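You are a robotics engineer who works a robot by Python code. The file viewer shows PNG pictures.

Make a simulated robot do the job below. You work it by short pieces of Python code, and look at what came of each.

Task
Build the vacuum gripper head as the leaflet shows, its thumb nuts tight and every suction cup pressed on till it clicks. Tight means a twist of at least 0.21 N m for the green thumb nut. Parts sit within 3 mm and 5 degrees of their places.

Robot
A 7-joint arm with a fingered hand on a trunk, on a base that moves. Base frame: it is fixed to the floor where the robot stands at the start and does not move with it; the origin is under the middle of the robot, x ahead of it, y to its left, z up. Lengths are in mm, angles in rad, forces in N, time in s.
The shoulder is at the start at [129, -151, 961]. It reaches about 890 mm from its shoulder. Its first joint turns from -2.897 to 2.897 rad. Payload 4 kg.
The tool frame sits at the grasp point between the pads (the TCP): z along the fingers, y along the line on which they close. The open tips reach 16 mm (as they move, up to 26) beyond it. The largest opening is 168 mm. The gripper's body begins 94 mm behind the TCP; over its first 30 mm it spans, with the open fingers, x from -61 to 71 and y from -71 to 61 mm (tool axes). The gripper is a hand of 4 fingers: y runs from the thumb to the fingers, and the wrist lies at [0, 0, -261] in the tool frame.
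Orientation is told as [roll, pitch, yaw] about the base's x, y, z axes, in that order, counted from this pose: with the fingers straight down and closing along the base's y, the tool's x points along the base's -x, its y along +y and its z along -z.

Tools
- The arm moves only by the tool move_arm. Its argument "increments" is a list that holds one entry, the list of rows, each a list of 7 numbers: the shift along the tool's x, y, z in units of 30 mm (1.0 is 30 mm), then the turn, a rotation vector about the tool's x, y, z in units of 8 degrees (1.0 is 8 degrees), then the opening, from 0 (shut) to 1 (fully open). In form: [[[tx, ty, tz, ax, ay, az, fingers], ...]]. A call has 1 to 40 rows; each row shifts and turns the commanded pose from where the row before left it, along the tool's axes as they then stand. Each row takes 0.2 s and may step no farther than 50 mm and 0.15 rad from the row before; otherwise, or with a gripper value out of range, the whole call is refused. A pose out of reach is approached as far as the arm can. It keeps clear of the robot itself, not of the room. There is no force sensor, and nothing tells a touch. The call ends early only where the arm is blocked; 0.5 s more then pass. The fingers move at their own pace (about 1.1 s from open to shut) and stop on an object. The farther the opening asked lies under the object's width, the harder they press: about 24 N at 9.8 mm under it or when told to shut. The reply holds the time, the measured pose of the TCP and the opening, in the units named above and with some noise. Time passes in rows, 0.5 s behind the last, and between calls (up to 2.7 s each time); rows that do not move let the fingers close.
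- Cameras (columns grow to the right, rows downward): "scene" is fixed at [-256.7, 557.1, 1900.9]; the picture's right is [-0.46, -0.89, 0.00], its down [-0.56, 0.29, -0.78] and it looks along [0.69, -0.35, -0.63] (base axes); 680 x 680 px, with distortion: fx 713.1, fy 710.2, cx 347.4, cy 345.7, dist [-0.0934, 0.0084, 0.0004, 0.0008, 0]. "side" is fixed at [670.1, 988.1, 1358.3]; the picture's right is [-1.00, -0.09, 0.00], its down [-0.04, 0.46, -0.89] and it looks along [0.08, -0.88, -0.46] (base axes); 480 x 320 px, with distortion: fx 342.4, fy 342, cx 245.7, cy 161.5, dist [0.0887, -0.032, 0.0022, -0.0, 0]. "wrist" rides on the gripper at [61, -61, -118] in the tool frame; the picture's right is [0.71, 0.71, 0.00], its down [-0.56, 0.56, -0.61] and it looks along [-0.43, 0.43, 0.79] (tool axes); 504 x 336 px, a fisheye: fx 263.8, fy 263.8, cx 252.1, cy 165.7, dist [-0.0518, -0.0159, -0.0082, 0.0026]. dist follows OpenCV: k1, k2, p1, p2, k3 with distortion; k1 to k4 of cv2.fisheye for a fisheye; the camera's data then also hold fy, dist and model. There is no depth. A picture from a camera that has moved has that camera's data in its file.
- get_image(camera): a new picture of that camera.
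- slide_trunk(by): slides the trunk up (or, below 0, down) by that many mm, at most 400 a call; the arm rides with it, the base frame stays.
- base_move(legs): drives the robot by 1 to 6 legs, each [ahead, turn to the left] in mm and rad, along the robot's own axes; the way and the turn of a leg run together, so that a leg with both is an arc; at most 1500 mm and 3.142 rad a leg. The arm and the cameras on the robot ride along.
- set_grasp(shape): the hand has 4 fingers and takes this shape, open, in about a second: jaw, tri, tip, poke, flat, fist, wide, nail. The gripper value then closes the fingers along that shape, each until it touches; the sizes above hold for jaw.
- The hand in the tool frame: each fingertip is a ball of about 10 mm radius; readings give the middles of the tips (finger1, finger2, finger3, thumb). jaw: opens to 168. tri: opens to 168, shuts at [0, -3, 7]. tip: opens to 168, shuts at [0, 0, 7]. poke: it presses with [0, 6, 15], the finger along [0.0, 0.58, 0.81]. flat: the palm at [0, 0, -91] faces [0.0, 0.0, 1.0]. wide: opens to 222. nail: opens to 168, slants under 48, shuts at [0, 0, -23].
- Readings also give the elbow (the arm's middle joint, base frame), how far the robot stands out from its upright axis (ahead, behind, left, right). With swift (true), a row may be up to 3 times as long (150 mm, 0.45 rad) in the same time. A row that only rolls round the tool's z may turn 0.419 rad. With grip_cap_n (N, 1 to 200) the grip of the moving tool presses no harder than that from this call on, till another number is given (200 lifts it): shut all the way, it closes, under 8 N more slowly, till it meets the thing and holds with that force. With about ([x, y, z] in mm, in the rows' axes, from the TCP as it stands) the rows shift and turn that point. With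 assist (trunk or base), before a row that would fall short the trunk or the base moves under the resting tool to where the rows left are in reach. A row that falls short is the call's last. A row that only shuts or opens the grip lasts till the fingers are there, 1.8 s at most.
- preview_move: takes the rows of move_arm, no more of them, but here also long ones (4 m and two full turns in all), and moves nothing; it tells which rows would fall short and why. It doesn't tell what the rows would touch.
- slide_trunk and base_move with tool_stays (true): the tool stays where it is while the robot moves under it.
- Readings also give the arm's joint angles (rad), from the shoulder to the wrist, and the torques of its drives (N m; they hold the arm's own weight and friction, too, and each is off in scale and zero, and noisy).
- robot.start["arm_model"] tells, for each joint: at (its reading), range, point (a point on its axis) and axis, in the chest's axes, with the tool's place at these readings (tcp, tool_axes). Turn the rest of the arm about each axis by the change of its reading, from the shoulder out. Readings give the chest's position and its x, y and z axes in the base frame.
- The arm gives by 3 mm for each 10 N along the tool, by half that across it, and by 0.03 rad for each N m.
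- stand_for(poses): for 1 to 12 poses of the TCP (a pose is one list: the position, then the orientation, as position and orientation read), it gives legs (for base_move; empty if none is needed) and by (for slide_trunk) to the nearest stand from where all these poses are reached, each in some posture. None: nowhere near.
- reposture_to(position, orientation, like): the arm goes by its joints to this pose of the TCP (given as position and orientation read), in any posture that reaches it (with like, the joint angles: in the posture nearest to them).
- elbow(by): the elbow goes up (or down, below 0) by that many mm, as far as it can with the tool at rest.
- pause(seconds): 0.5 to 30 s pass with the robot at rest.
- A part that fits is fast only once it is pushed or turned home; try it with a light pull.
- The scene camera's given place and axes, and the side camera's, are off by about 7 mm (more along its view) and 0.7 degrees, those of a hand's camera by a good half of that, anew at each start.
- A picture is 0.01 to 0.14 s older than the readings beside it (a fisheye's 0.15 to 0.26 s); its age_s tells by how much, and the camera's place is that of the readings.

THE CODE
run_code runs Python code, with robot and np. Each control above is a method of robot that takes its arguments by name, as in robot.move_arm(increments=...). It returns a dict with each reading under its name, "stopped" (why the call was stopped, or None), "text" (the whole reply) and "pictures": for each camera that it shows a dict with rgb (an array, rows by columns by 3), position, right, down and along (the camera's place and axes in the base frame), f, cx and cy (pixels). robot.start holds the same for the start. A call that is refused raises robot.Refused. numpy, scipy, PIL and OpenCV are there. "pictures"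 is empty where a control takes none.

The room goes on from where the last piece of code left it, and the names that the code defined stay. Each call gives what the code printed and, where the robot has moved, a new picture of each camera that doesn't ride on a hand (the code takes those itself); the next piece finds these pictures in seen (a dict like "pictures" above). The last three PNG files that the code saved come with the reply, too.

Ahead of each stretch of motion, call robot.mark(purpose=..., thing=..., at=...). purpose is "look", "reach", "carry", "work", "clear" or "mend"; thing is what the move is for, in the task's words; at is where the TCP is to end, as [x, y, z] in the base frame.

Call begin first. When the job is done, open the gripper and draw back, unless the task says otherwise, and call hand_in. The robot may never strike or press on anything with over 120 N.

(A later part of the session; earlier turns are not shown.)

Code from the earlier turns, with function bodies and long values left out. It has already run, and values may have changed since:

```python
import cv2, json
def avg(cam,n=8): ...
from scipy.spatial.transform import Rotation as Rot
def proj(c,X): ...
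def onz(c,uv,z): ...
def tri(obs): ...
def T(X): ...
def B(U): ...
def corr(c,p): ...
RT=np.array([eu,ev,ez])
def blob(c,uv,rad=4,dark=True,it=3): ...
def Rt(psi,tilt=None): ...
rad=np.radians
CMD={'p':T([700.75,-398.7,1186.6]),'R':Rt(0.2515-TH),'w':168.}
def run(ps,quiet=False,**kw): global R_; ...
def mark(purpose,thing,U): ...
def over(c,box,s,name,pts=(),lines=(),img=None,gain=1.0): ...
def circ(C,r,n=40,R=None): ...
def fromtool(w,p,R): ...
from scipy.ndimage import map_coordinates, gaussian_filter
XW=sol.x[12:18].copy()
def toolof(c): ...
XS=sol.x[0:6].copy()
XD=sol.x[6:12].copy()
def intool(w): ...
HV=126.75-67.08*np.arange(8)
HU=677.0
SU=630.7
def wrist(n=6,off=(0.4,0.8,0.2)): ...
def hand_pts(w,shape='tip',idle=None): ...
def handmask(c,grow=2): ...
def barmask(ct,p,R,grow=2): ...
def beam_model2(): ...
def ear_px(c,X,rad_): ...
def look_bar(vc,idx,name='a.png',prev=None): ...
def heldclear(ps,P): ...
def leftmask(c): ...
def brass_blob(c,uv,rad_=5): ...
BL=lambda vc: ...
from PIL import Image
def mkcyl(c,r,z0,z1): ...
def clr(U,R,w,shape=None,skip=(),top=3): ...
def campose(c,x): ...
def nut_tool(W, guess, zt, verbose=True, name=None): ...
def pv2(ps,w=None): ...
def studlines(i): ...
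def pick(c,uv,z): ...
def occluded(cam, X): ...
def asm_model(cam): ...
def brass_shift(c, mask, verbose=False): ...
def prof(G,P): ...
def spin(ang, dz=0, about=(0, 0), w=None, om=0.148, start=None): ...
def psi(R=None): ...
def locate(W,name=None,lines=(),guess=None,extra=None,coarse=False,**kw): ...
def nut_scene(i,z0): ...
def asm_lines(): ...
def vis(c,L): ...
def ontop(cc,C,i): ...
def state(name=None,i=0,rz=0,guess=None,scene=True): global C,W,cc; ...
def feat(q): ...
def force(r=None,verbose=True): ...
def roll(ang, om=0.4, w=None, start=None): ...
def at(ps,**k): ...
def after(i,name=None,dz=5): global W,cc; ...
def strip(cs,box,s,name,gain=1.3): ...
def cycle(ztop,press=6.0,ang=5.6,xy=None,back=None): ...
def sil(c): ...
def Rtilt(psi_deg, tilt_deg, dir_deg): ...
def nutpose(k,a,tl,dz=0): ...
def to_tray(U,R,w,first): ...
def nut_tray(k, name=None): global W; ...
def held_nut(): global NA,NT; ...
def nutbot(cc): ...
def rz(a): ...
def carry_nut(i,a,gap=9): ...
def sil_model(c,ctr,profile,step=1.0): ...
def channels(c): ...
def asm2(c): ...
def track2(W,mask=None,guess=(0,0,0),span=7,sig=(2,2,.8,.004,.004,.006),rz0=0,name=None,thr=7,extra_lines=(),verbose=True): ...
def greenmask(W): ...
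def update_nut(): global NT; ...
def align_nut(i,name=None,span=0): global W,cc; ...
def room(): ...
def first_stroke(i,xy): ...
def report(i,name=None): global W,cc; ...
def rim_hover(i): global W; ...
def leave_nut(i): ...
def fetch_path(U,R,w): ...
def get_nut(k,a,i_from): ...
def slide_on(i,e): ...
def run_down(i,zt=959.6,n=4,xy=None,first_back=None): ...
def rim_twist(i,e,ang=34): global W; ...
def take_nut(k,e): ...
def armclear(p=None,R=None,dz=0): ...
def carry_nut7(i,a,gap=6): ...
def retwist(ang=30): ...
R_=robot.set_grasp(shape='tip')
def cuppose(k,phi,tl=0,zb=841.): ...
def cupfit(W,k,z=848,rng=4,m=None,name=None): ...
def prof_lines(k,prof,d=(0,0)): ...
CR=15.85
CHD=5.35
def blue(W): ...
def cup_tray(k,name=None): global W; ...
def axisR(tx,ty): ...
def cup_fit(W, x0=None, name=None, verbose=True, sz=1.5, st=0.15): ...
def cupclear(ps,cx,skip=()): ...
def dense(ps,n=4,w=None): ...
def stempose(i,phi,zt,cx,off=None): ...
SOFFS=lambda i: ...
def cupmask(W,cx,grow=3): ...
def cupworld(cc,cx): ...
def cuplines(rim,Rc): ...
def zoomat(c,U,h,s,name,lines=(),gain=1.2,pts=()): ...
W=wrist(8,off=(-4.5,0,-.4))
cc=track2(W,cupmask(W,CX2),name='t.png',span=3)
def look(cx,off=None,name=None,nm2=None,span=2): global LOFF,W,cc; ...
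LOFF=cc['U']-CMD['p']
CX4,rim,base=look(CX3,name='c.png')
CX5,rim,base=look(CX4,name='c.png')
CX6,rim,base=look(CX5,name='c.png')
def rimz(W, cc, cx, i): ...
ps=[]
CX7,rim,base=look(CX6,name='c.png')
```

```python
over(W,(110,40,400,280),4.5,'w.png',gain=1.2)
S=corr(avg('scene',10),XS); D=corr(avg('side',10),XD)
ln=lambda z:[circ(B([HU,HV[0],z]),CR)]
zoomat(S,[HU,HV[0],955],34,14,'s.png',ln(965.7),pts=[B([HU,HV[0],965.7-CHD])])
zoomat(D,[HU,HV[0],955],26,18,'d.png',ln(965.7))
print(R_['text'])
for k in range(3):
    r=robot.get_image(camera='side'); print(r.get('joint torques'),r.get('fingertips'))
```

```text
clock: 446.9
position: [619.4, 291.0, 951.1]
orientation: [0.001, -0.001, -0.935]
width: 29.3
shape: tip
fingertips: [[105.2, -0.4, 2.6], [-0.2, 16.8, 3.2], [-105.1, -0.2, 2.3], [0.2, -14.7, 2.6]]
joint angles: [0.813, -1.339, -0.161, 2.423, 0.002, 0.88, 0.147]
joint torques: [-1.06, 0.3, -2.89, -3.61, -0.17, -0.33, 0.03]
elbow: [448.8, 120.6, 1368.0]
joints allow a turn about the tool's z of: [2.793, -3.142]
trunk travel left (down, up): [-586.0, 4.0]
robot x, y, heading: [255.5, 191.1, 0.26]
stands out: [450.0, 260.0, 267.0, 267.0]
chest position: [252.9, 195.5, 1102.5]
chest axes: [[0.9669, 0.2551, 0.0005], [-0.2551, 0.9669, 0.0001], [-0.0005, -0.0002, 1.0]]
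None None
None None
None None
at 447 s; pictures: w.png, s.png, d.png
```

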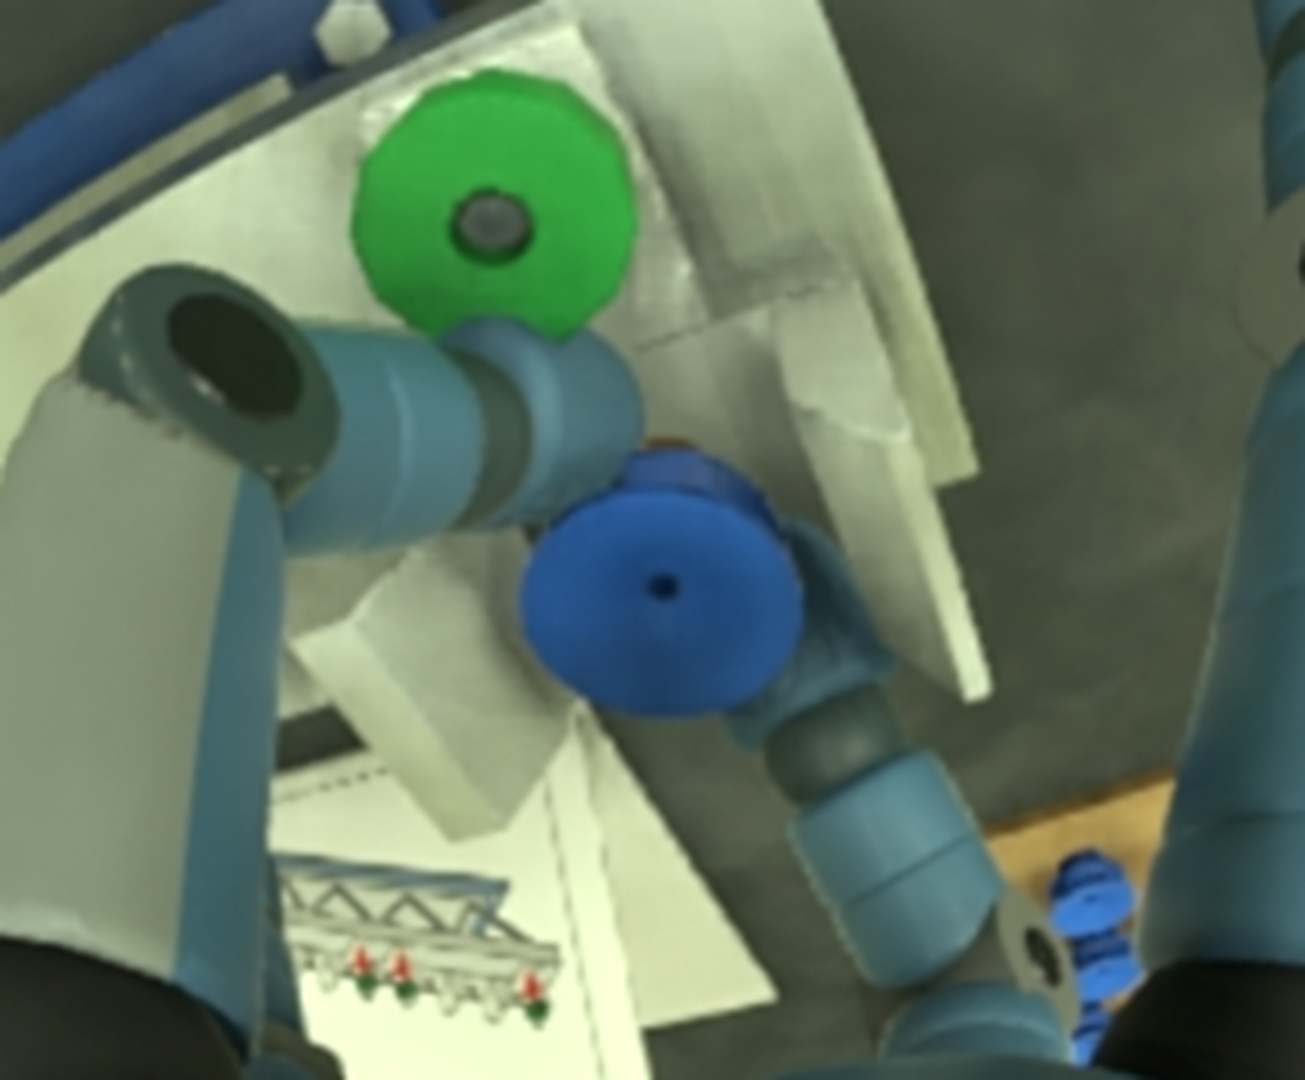

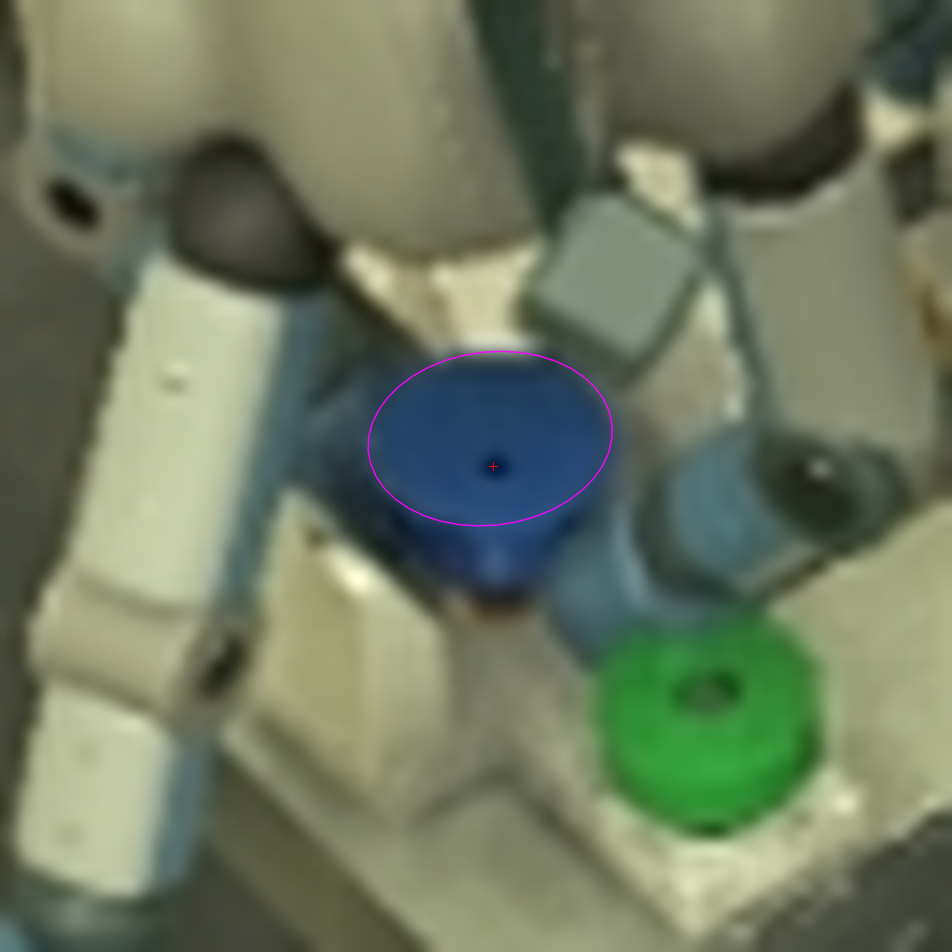

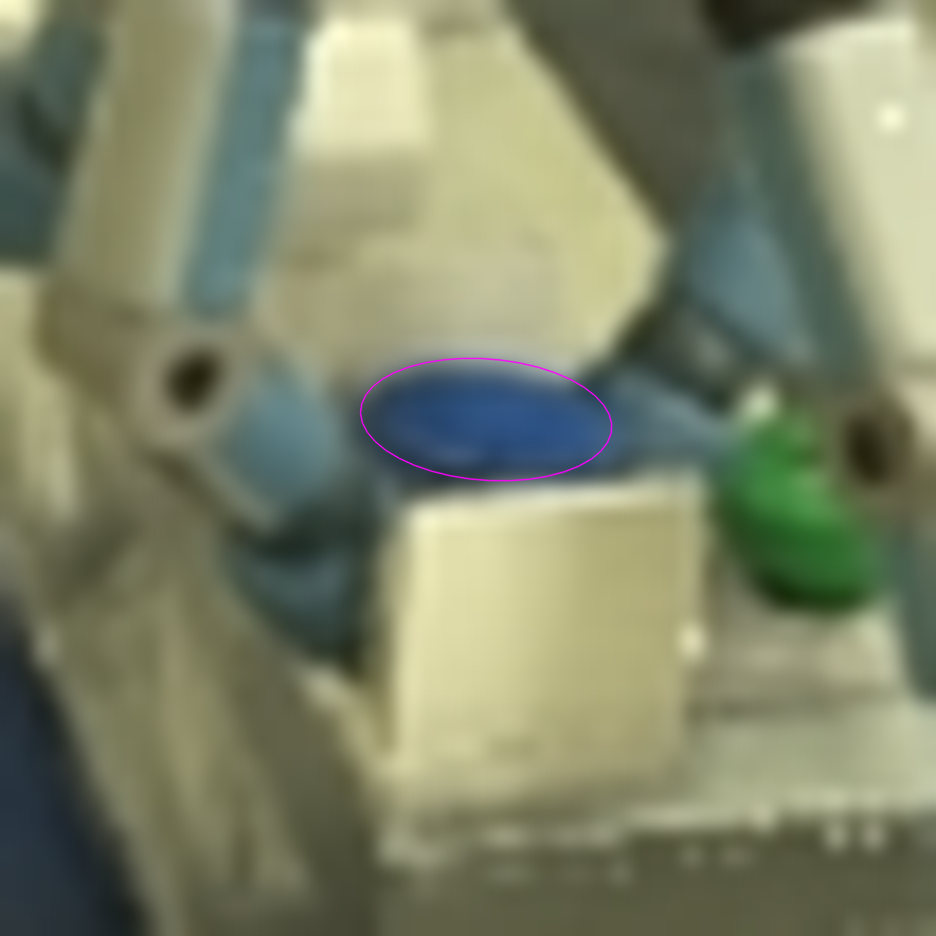

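```python
mark('work','blue suction cup',[677.6,126.4,954.5])
ps=[]; at(ps,z=950.5); at(ps,z=952.7); at(ps,z=954.5); at(ps); at(ps)
run(ps); force()
def look2(i,zr,name=None,span=2,verbose=True):
    # cup on the stem i: track the hand, rim height by the stem's axis
    global W,cc,LOFF
    W=wrist(6,off=tuple(LOFF)); c0=W; p,Rr=toolof(W); cx=np.r_[(RT@Rr).T@(np.array([HU,HV[i],zr])-T(p)),0,0]
    cc=track2(W,cupmask(W,cx,5),span=span,verbose=verbose); LOFF=cc['U']-CMD['p']
    h=np.array(blob(W,proj(cc,B([HU,HV[i],zr-CHD]))[0],rad=7)); h=np.array(blob(W,h,rad=4))
    a=T(np.ravel(onz(cc,h,950.))); b=T(np.ravel(onz(cc,h,970.))); d=(b-a)/20; s=((np.array([HU,HV[i]])-a[:2])@d[:2])/(d[:2]@d[:2]); P=a+d*s; z=P[2]+CHD
    print('  TCP',cc['U'].round(2),'rim z by axis',round(z,2),'miss',(P[:2]-[HU,HV[i]]).round(2),'hole px',h.round(2))
    if name: over(cc,(190,95,330,225),8,name,lines=[circ(B([HU,HV[i],z]),CR)],pts=[B([HU,HV[i],z-CHD])],gain=1.4)
    return z
look2(0,965.7,'c.png')
```

```text
t=448.0 rows=5 cmd=[677.58 126.37 954.5 ] err=[-5.12 -0.32 -3.  ] rot=[-2.6   1.11 -2.88] w=28.0 tips=[[105.2, -0.4, 2.6], [-0.2, 16.8, 3.2], [-105.1, -0.2, 2.3], [0.2, -14.7, 2.6]] q=[0.813, -1.34, -0.166, 2.424, 0.002, 0.883, 0.148] tq=[-0.11, 0.32, -6.75, -7.74, -0.04, 0.07, -0.02] trunk=4.0
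hand exerts F [-0.2 -0.4  6.7] Mz 0.009 j7 -0.02
track2 n {0: 148, 2: 40, 5: 36} med 0.08 vis-cmd [-4.82 -0.64  2.17] rot [ 0.54 -1.86 -2.77] sd [0.17 0.18 0.53] bias [ 0.01  0.    0.17  0.    0.   -0.23]
  TCP [672.76 125.73 956.67] rim z by axis 970.37 miss [-0.35 -0.88] hole px [256.53 170.82]
at 448 s; pictures: scene, side, c.png
```

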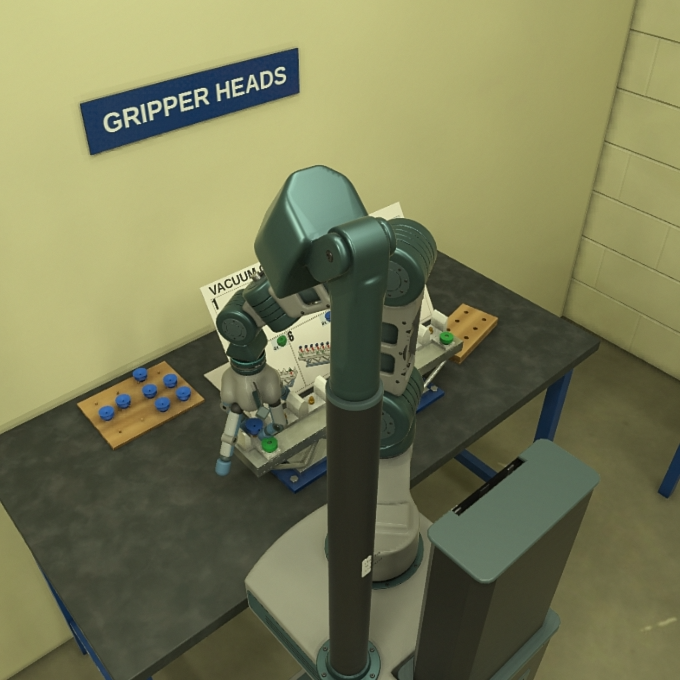

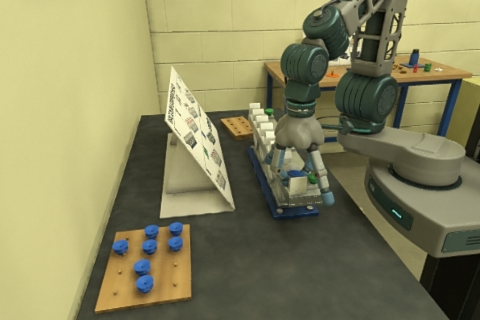

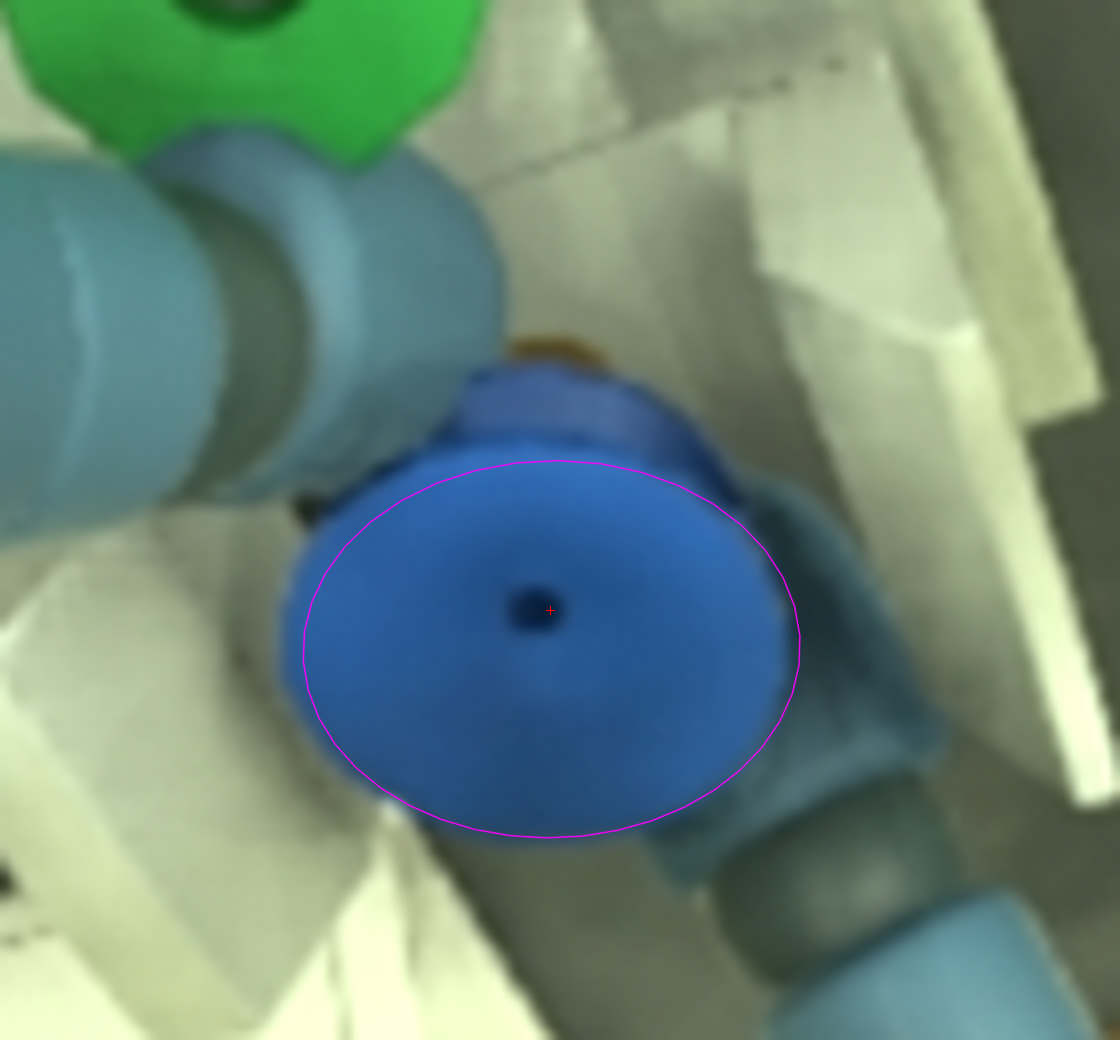

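```python
def look2(i,zr,name=None,span=2,verbose=True,n=6):
    # cup on the stem i: track the hand, rim height by the stem's axis
    global W,cc,LOFF
    F,_=force(verbose=False); off=np.r_[LOFF[:2],-.3*F[2]-.3]
    W=wrist(n,off=tuple(off)); p,Rr=toolof(W); cx=np.r_[(RT@Rr).T@(np.array([HU,HV[i],zr])-T(p)),0,0]
    cc=track2(W,cupmask(W,cx,5),span=span,verbose=verbose,sig=(2,2,1.2,.004,.004,.006)); LOFF=cc['U']-CMD['p']
    h=np.array(blob(W,proj(cc,B([HU,HV[i],zr-CHD]))[0],rad=7)); h=np.array(blob(W,h,rad=4))
    a=T(np.ravel(onz(cc,h,950.))); b=T(np.ravel(onz(cc,h,970.))); d=(b-a)/20; s=((np.array([HU,HV[i]])-a[:2])@d[:2])/(d[:2]@d[:2]); P=a+d*s; z=P[2]+CHD
    print('  TCP',cc['U'].round(2),'rim z by axis',round(z,2),'miss',(P[:2]-[HU,HV[i]]).round(2),'hole px',h.round(2))
    if name: over(cc,(190,95,330,225),8,name,lines=[circ(B([HU,HV[i],z]),CR)],pts=[B([HU,HV[i],z-CHD])],gain=1.4)
    return z
LOFF=np.array([-4.2,-.3,0]); look2(0,965.7)
ps=[]; at(ps,z=955.5); at(ps,z=956.5); at(ps); at(ps)
run(ps); force(); look2(0,965.7,'c.png')
```

```text
track2 n {0: 149, 1: 2, 2: 40, 5: 79} med 0.08 vis-cmd [-4.23 -0.56 -2.58] rot [-1.15 -0.6  -3.36] sd [0.12 0.12 0.36] bias [ 0.09  0.03 -0.03  0.    0.   -0.26]
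  TCP [673.35 125.81 951.92] rim z by axis 966.25 miss [-0.24 -0.6 ] hole px [256.53 170.82]
t=448.9 rows=4 cmd=[677.58 126.37 956.5 ] err=[-2.44 -1.94  0.2 ] rot=[-2.6   1.11 -2.88] w=26.8 tips=[[105.2, -0.4, 2.6], [0.4, 16.5, 3.0], [-105.1, -0.2, 2.3], [-0.5, -14.3, 2.9]] q=[0.813, -1.339, -0.173, 2.414, 0.002, 0.901, 0.147] tq=[-0.65, 0.15, -5.02, -5.88, 0.0, 0.03, 0.01] trunk=4.0
hand exerts F [-0.1 -0.2 -1.1] Mz -0.02 j7 0.01
track2 n {0: 148, 1: 2, 2: 40, 5: 84} med 0.08 vis-cmd [-3.42 -0.34  0.17] rot [-0.58 -1.55 -4.13] sd [0.12 0.12 0.37] bias [ 0.12 -0.03 -0.01  0.    0.   -0.26]
  TCP [674.16 126.03 956.67] rim z by axis 974.04 miss [-0.09 -0.23] hole px [256.37 173.62]
at 449 s; pictures: scene, side, c.png
```

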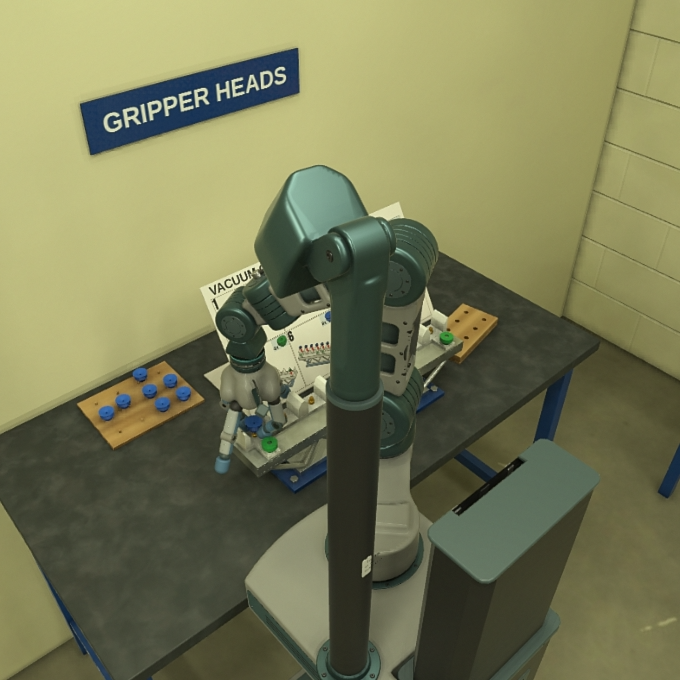

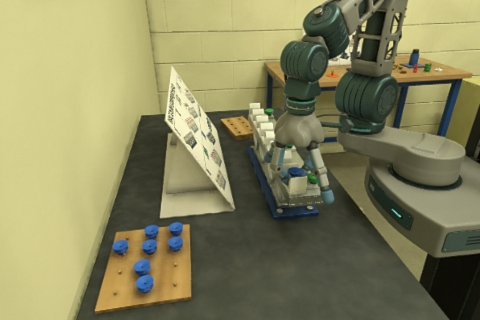

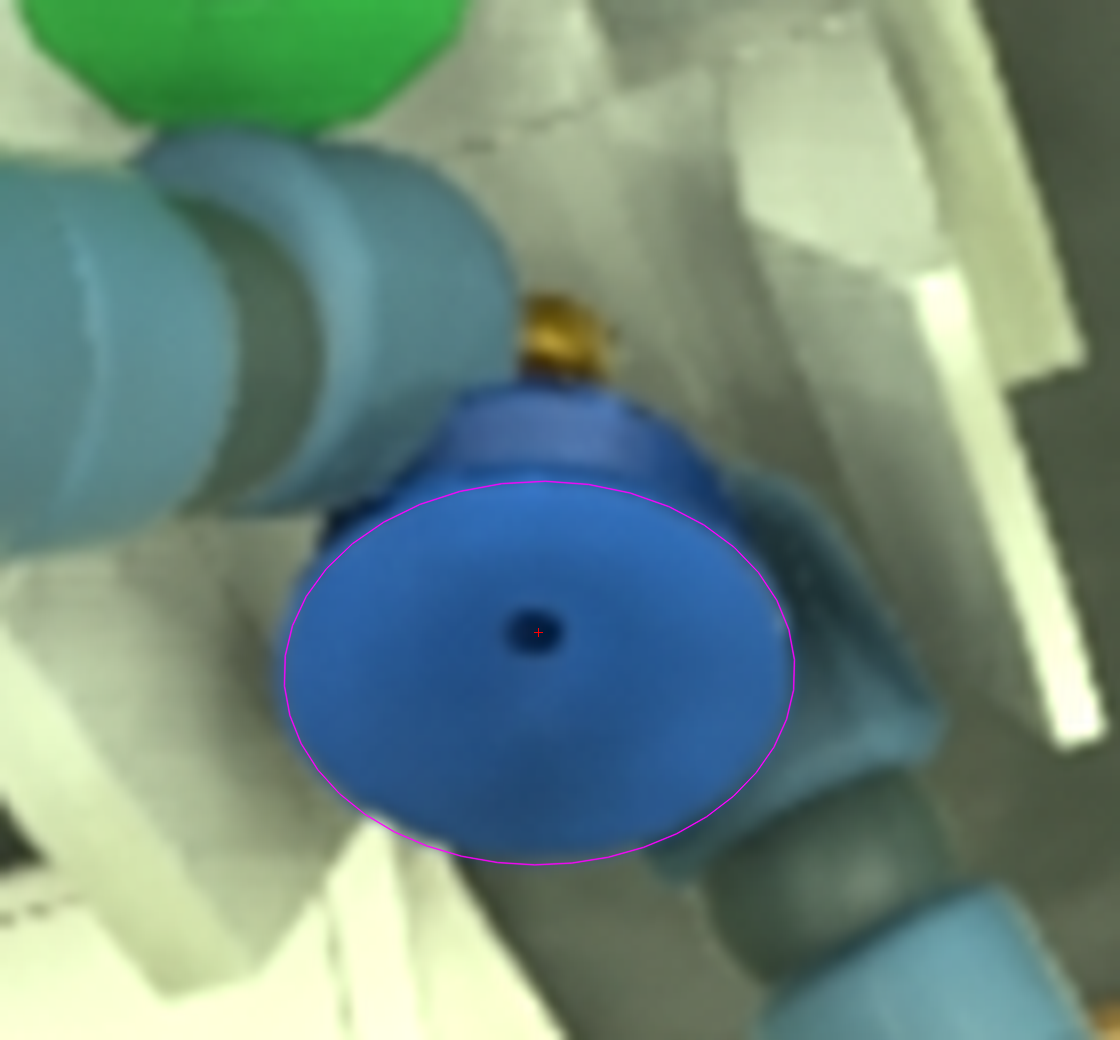

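```python
x0=np.r_[cc['RT'].T@(np.array([HU,HV[0],974.])-cc['U']),0,0]; print(x0)
cx=cup_fit(W,x0,'c.png',sz=2)
rim,base,Rc=cupworld(cc,cx); print(rim,base)
S=corr(avg('scene',12),XS); D=corr(avg('side',12),XD)
hs=np.array(blob(S,proj(S,B(rim-[0,0,CHD]))[0],rad=2)); hw=np.array(blob(W,proj(cc,B(rim-[0,0,CHD]))[0],rad=4))
r=tri([(S,hs),(cc,hw)]); print(r, T(r[0] if isinstance(r,tuple) else r))
zoomat(S,[HU,HV[0],960],28,16,'s.png',cuplines(rim,Rc)+[(circ(B([HU,HV[0],942.8]),5.75),(0,255,0))],gain=1.5)
zoomat(D,[HU,HV[0],960],22,20,'d.png',cuplines(rim,Rc))
```

```text
[ -0.41   2.93 -17.33   0.     0.  ]
cup rim [ -0.42   2.44 -17.64] tilt deg [-0.6  0.8] sd [0.36 0.35 0.59] [0.8 0.7] n 76 med 0.31 hole res [-0.   -0.17]
[676.55 126.56 974.31] [676.7  126.92 952.31]
(array([622.76, 292.42, 969.47]), [array([-0.02, -0.02]), array([-0.06, -0.1 ])]) [676.22 126.76 969.47]
at 449 s; pictures: c.png, s.png, d.png
```

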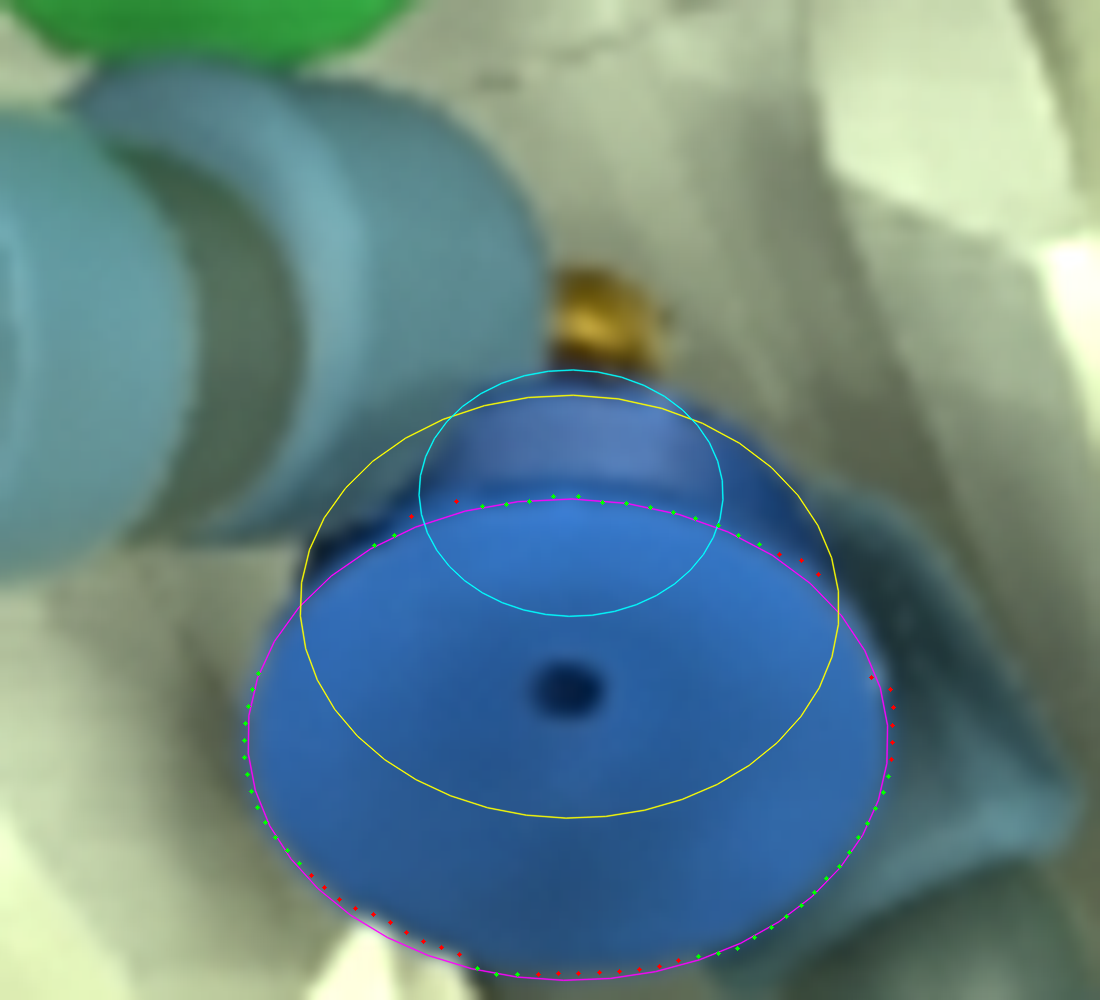

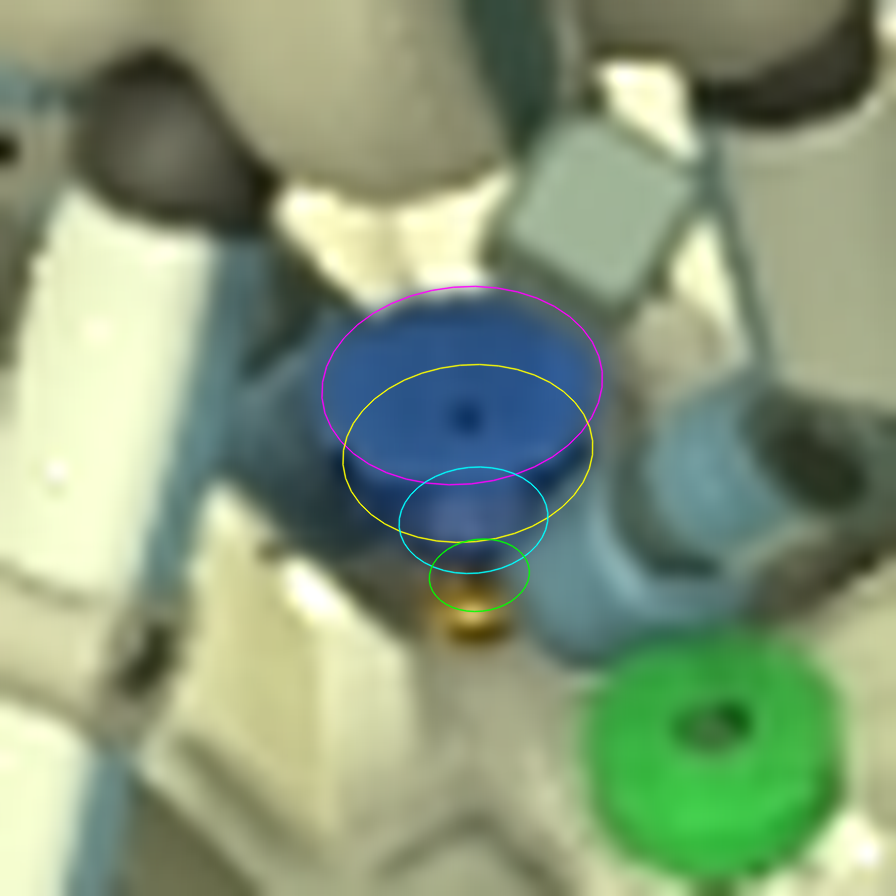

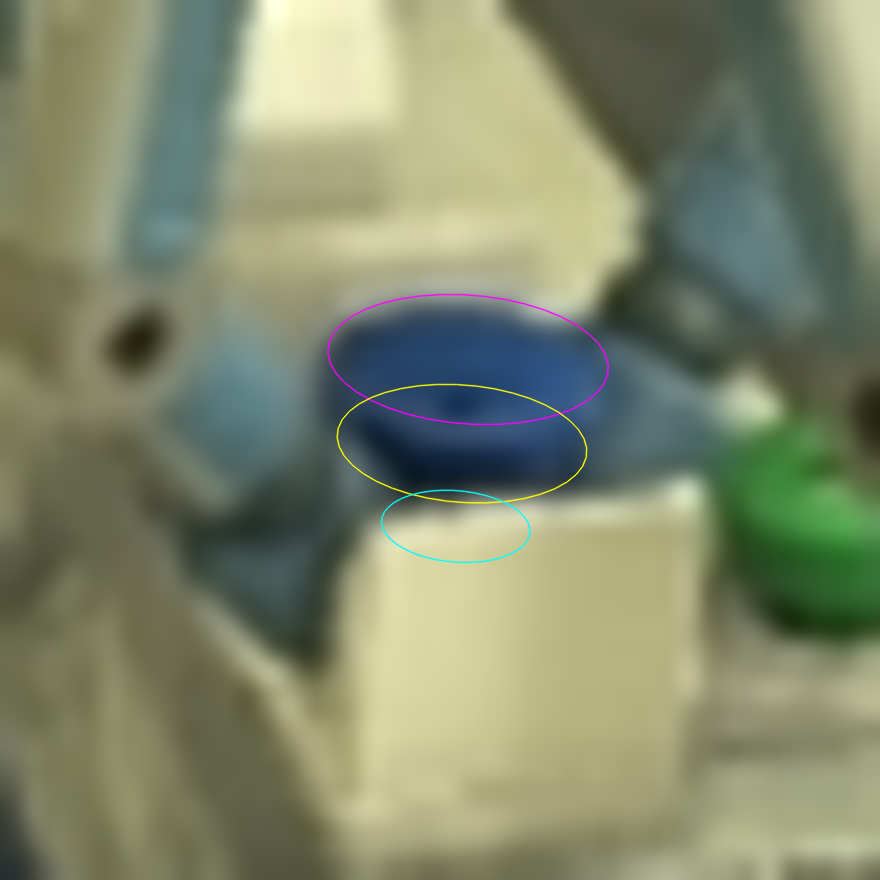

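```python
import shutil; shutil.copy('t.png','t_before.png')
def nutphase(c,i,img=None,mask=None,z=955.1):
    f=c['f64'] if img is None else img; g=400*(f[...,1]-f[...,0])/(f.sum(2)+60)
    t=np.radians(np.arange(0,360,2.)); rr=np.arange(12.5,17,.05); out=[]
    for a in t:
        P=proj(c,B(np.c_[SU+.2+rr*np.cos(a),HV[i]+rr*np.sin(a),np.full(len(rr),z)])); v=map_coordinates(g,[P[:,1],P[:,0]],order=1)
        hi,lo=v[:8].mean(),v[-8:].mean(); bad=hi-lo<40 or (mask is not None and mask[int(P[50,1]),int(P[50,0])])
        out.append(np.nan if bad else rr[0]+.05*np.clip((v-lo)/(hi-lo),0,1).sum())
    r=np.array(out); ok=~np.isnan(r); res={}
    for n in (10,12,14,16):
        A=np.c_[np.ones(len(t)),np.cos(t),np.sin(t),np.cos(2*t),np.sin(2*t),np.cos(n*t),np.sin(n*t)][ok]; x=np.linalg.lstsq(A,r[ok],rcond=None)[0]
        res[n]=(round(float(np.hypot(*x[5:])),3),round(float(np.degrees(np.arctan2(x[6],x[5]))/n),1))
    return res,int(ok.sum())
print(nutphase(cc,0,mask=handmask(W)))
im=np.array(Image.open('t_before.png').convert('RGB')); m=((im[...,1]>250)&(im[...,0]<5))|((im[...,0]>250)&(im[...,1]<5))
# the drawn dots are the measured edge points of the earlier picture
n,lab,st,cen=cv2.connectedComponentsWithStats(m.astype(np.uint8)); Q=(cen[1:]+.5)/3-.5; Q=Q[(np.hypot(Q[:,0]-221,Q[:,1]-74)<32)&(np.hypot(Q[:,0]-221,Q[:,1]-74)>23)&(st[1:,4]<16)]
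cb=corr(fromtool(W['raw'],B([674.44,127.47,971.65]),RT.T@Rot.from_rotvec([-.00105,-.00099,-.00351]).as_matrix()@CMD['R']),XW)
P=np.array([T(np.ravel(onz(cb,q,955.1))) for q in Q])[:,:2]-[SU+.2,HV[0]]; r=np.hypot(*P.T); t=np.arctan2(P[:,1],P[:,0]); ok=np.abs(r-14.6)<1; r=r[ok]; t=t[ok]
A=np.c_[np.ones(len(t)),np.cos(t),np.sin(t),np.cos(12*t),np.sin(12*t)]; x=np.linalg.lstsq(A,r,rcond=None)[0]; print(len(r),x,np.hypot(*x[3:]),np.degrees(np.arctan2(x[4],x[3]))/12)
```

```text
({10: (0.075, -0.8), 12: (0.105, 4.9), 14: (0.053, -9.2), 16: (0.031, 11.0)}, 156)
37 [14.48 -0.2   0.34  0.06  0.2 ] 0.20673381721386222 6.089531176970376
at 449 s; pictures: t_before.png
```

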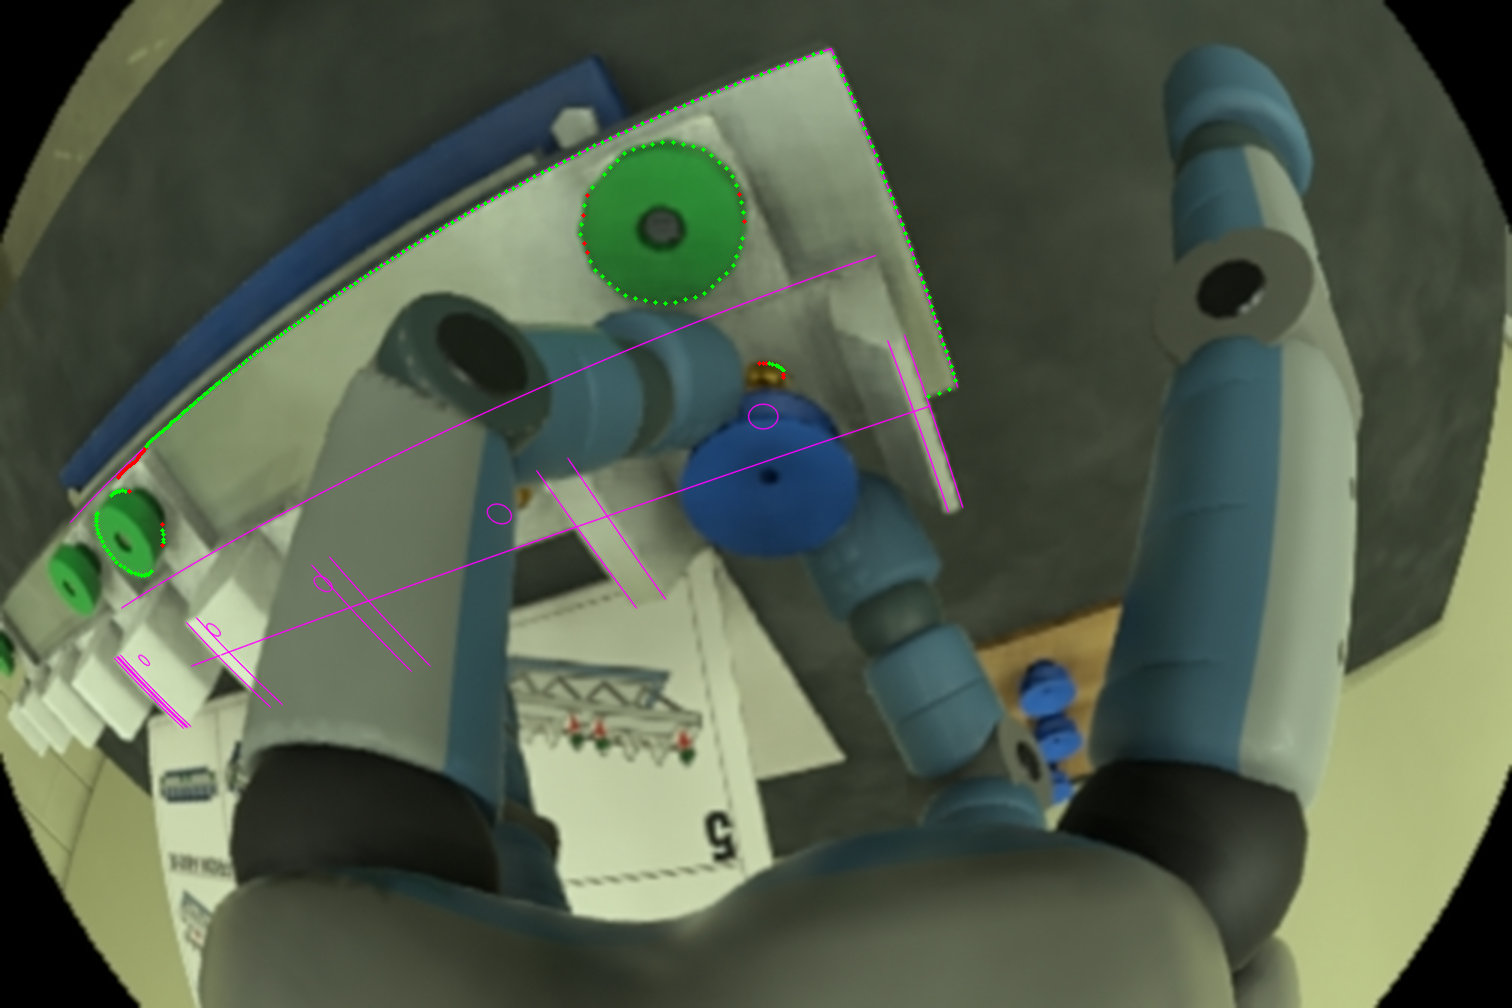

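```python
mark('mend','blue suction cup',[677.9,126.3,951.8])
def row(ps,dxy=(0,0),z=None,phi=None,w=None):
    q=dict(ps[-1] if ps else CMD); q['p']=np.array(q['p'],float); q['p'][:2]+=dxy
    if z is not None: q['p'][2]=z
    if phi is not None: q['R']=Rt(rad(phi-90))
    if w is not None: q['w']=w
    ps.append(q); return ps
ps=[]; row(ps,(.4,-.1),955,25); row(ps,(.1,-.1),953.3,27); row(ps,z=951.8); at(ps); at(ps)
run(ps); force(); look2(0,970,'c.png')
```

```text
t=450.0 rows=5 cmd=[678.08 126.17 951.8 ] err=[-3.27 -1.03 -0.4 ] rot=[-2.68 -1.36 -4.14] w=26.9 tips=[[105.2, -0.4, 2.6], [0.4, 16.5, 3.0], [-105.1, -0.2, 2.3], [-0.5, -14.3, 2.9]] q=[0.815, -1.339, -0.161, 2.419, 0.002, 0.883, 0.061] tq=[-0.43, 0.14, -4.98, -5.41, -0.04, 0.01, 0.02] trunk=4.0
hand exerts F [-0.2 -0.1 -2.3] Mz -0.03 j7 0.02
track2 n {0: 149, 1: 1, 2: 40, 5: 83} med 0.07 vis-cmd [-3.91 -0.26  0.53] rot [-1.   -1.04 -5.6 ] sd [0.12 0.1  0.37] bias [ 0.13 -0.01  0.02  0.    0.   -0.24]
  TCP [674.17 125.91 952.33] rim z by axis 969.82 miss [-0.1  -0.32] hole px [256.  173.9]
at 450 s; pictures: scene, side, c.png
```

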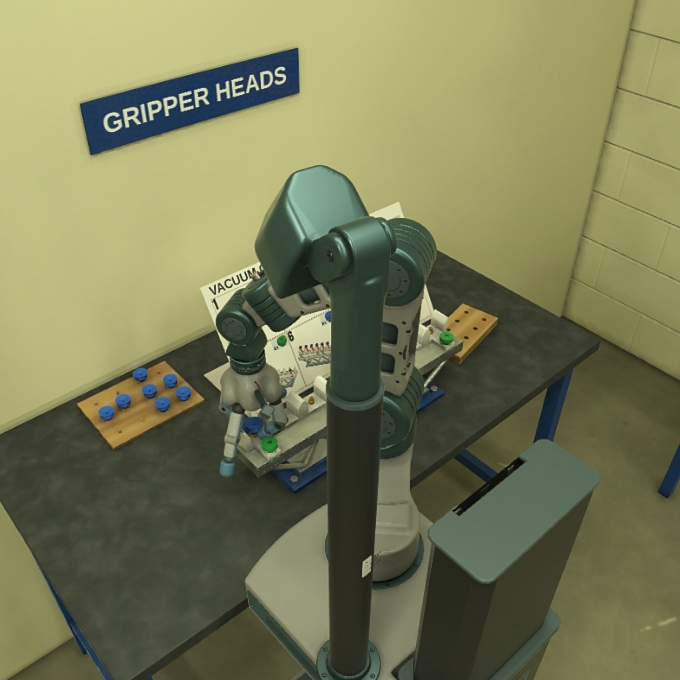

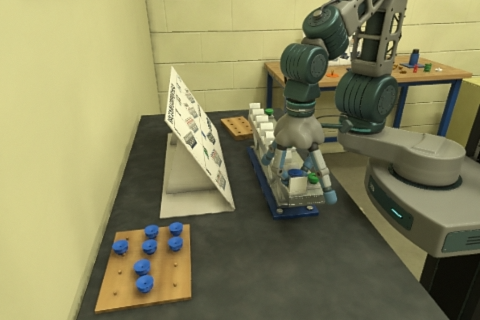

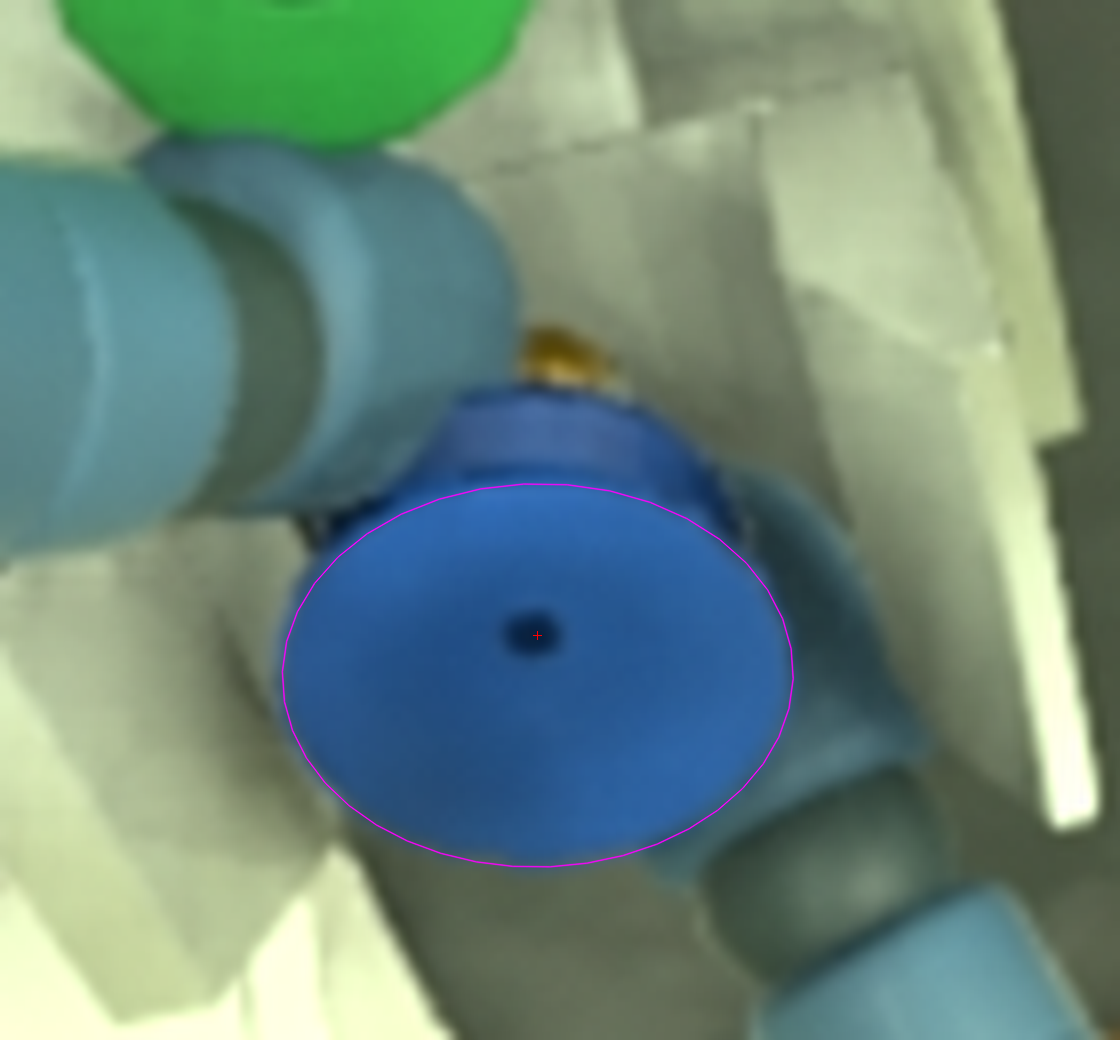

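```python
ps=[]; row(ps,z=950); at(ps); row(ps,z=951.5); row(ps,(.5,.3),z=952.3,w=22); at(ps); at(ps)
run(ps); force(); look2(0,969.5,'c.png')
```

```text
t=451.7 rows=6 cmd=[678.58 126.47 952.3 ] err=[-3.65 -1.26 -1.  ] rot=[-2.68 -1.36 -4.14] w=26.0 tips=[[105.2, -0.4, 2.6], [0.4, 16.5, 3.0], [-105.1, -0.2, 2.3], [-0.1, -15.1, 3.1]] q=[0.813, -1.339, -0.161, 2.419, 0.002, 0.883, 0.061] tq=[-0.29, 0.0, -4.95, -5.33, -0.08, 0.17, 0.0] trunk=4.0
hand exerts F [-0.7 -0.3 -1.8] Mz -0.01 j7 0.0
track2 n {0: 148, 1: 1, 2: 40, 5: 80} med 0.07 vis-cmd [-4.28 -0.5  -0.11] rot [-0.95 -1.15 -5.67] sd [0.12 0.1  0.37] bias [ 0.09 -0.    0.01  0.    0.   -0.27]
  TCP [674.29 125.97 952.19] rim z by axis 969.24 miss [-0.18 -0.56] hole px [255.3 173.2]
at 452 s; pictures: scene, side, c.png
```

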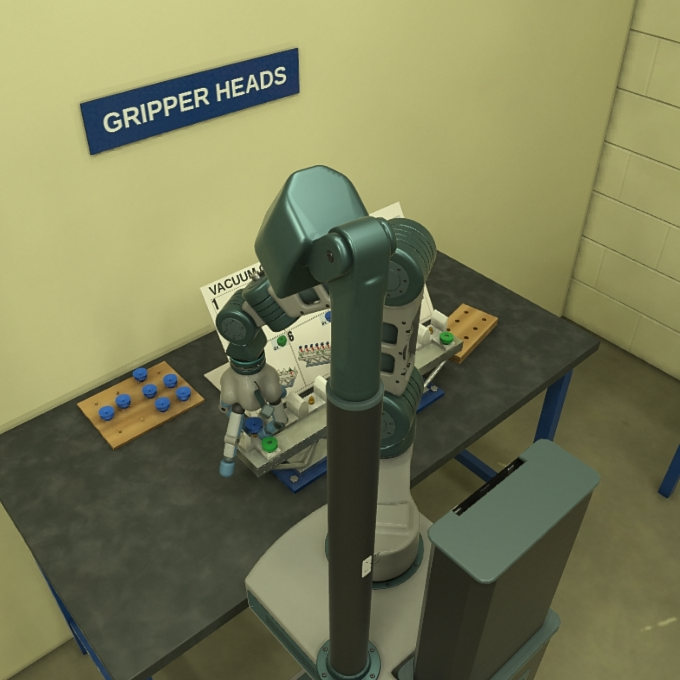

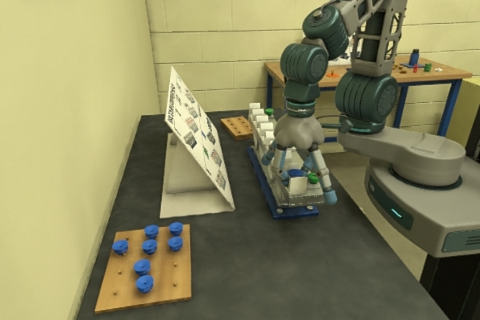

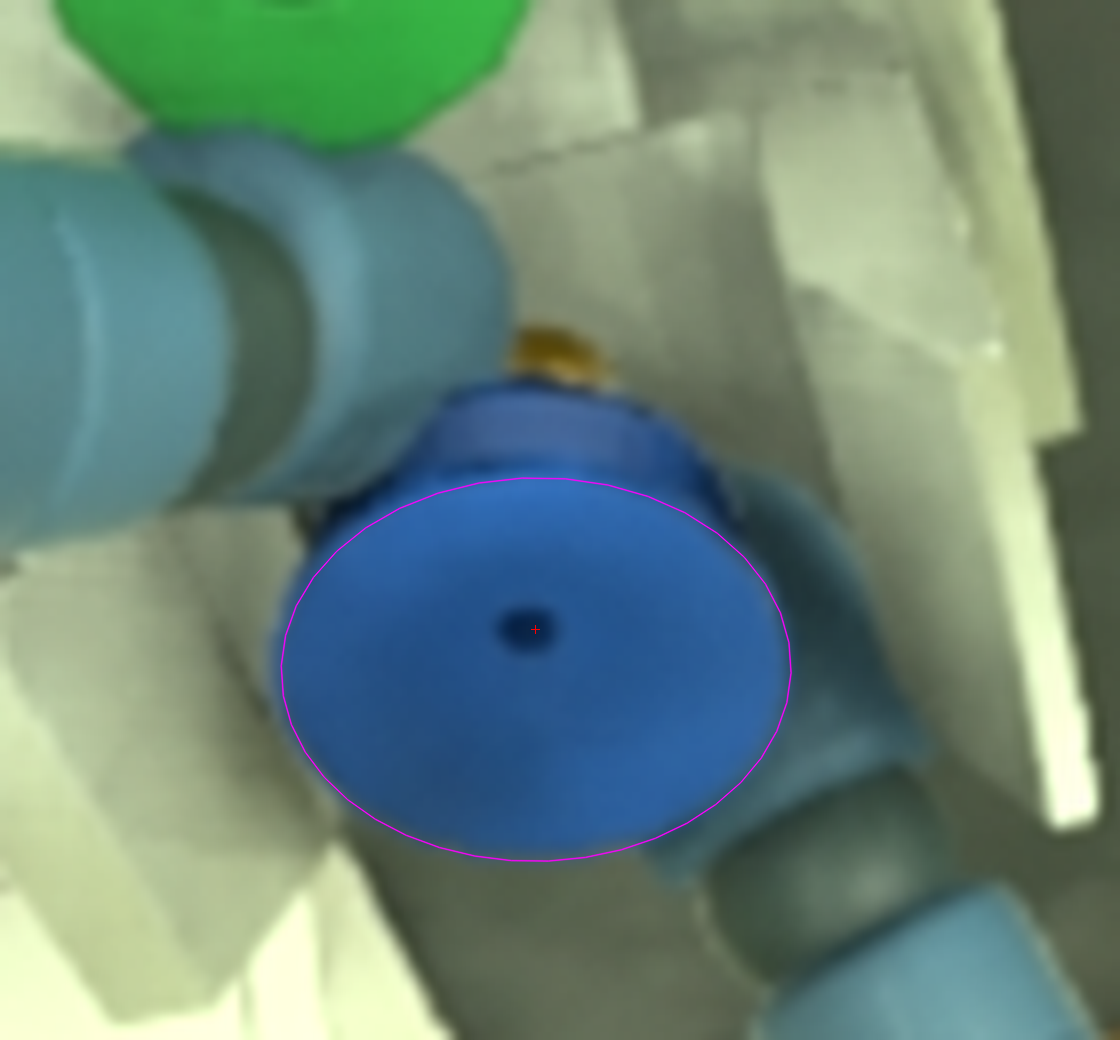

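```python
ps=[]; row(ps,(.3,.3),z=953,w=30); at(ps); row(ps,(.3,.2),z=955); row(ps,z=958,w=36); row(ps,z=962,phi=26); row(ps,z=966,phi=25); at(ps); at(ps)
run(ps); force(); look2(0,969.3,'c.png')
```

```text
t=454.1 rows=8 cmd=[679.18 126.97 966.  ] err=[-2.15 -0.45 -0.3 ] rot=[ 0.42 -0.91 -3.24] w=36.2 tips=[[123.3, 0.4, -11.6], [0.6, 25.8, 5.8], [-122.8, 0.3, -12.4], [0.1, -27.1, 5.7]] q=[0.81, -1.333, -0.188, 2.393, 0.002, 0.935, 0.093] tq=[-0.37, 0.14, -5.16, -6.07, -0.02, 0.05, -0.01] trunk=4.0
hand exerts F [-0.2 -0.3 -0.4] Mz -0.0 j7 -0.01
track2 n {0: 147, 1: 2, 2: 40, 5: 80} med 0.08 vis-cmd [-3.37 -0.16 -0.86] rot [-0.4  -1.67 -2.96] sd [0.13 0.11 0.4 ] bias [ 0.09 -0.01  0.03  0.    0.   -0.27]
  TCP [675.81 126.81 965.14] rim z by axis 969.92 miss [-1.24 -3.1 ] hole px [247.91 156.87]
at 454 s; pictures: scene, side, c.png
```

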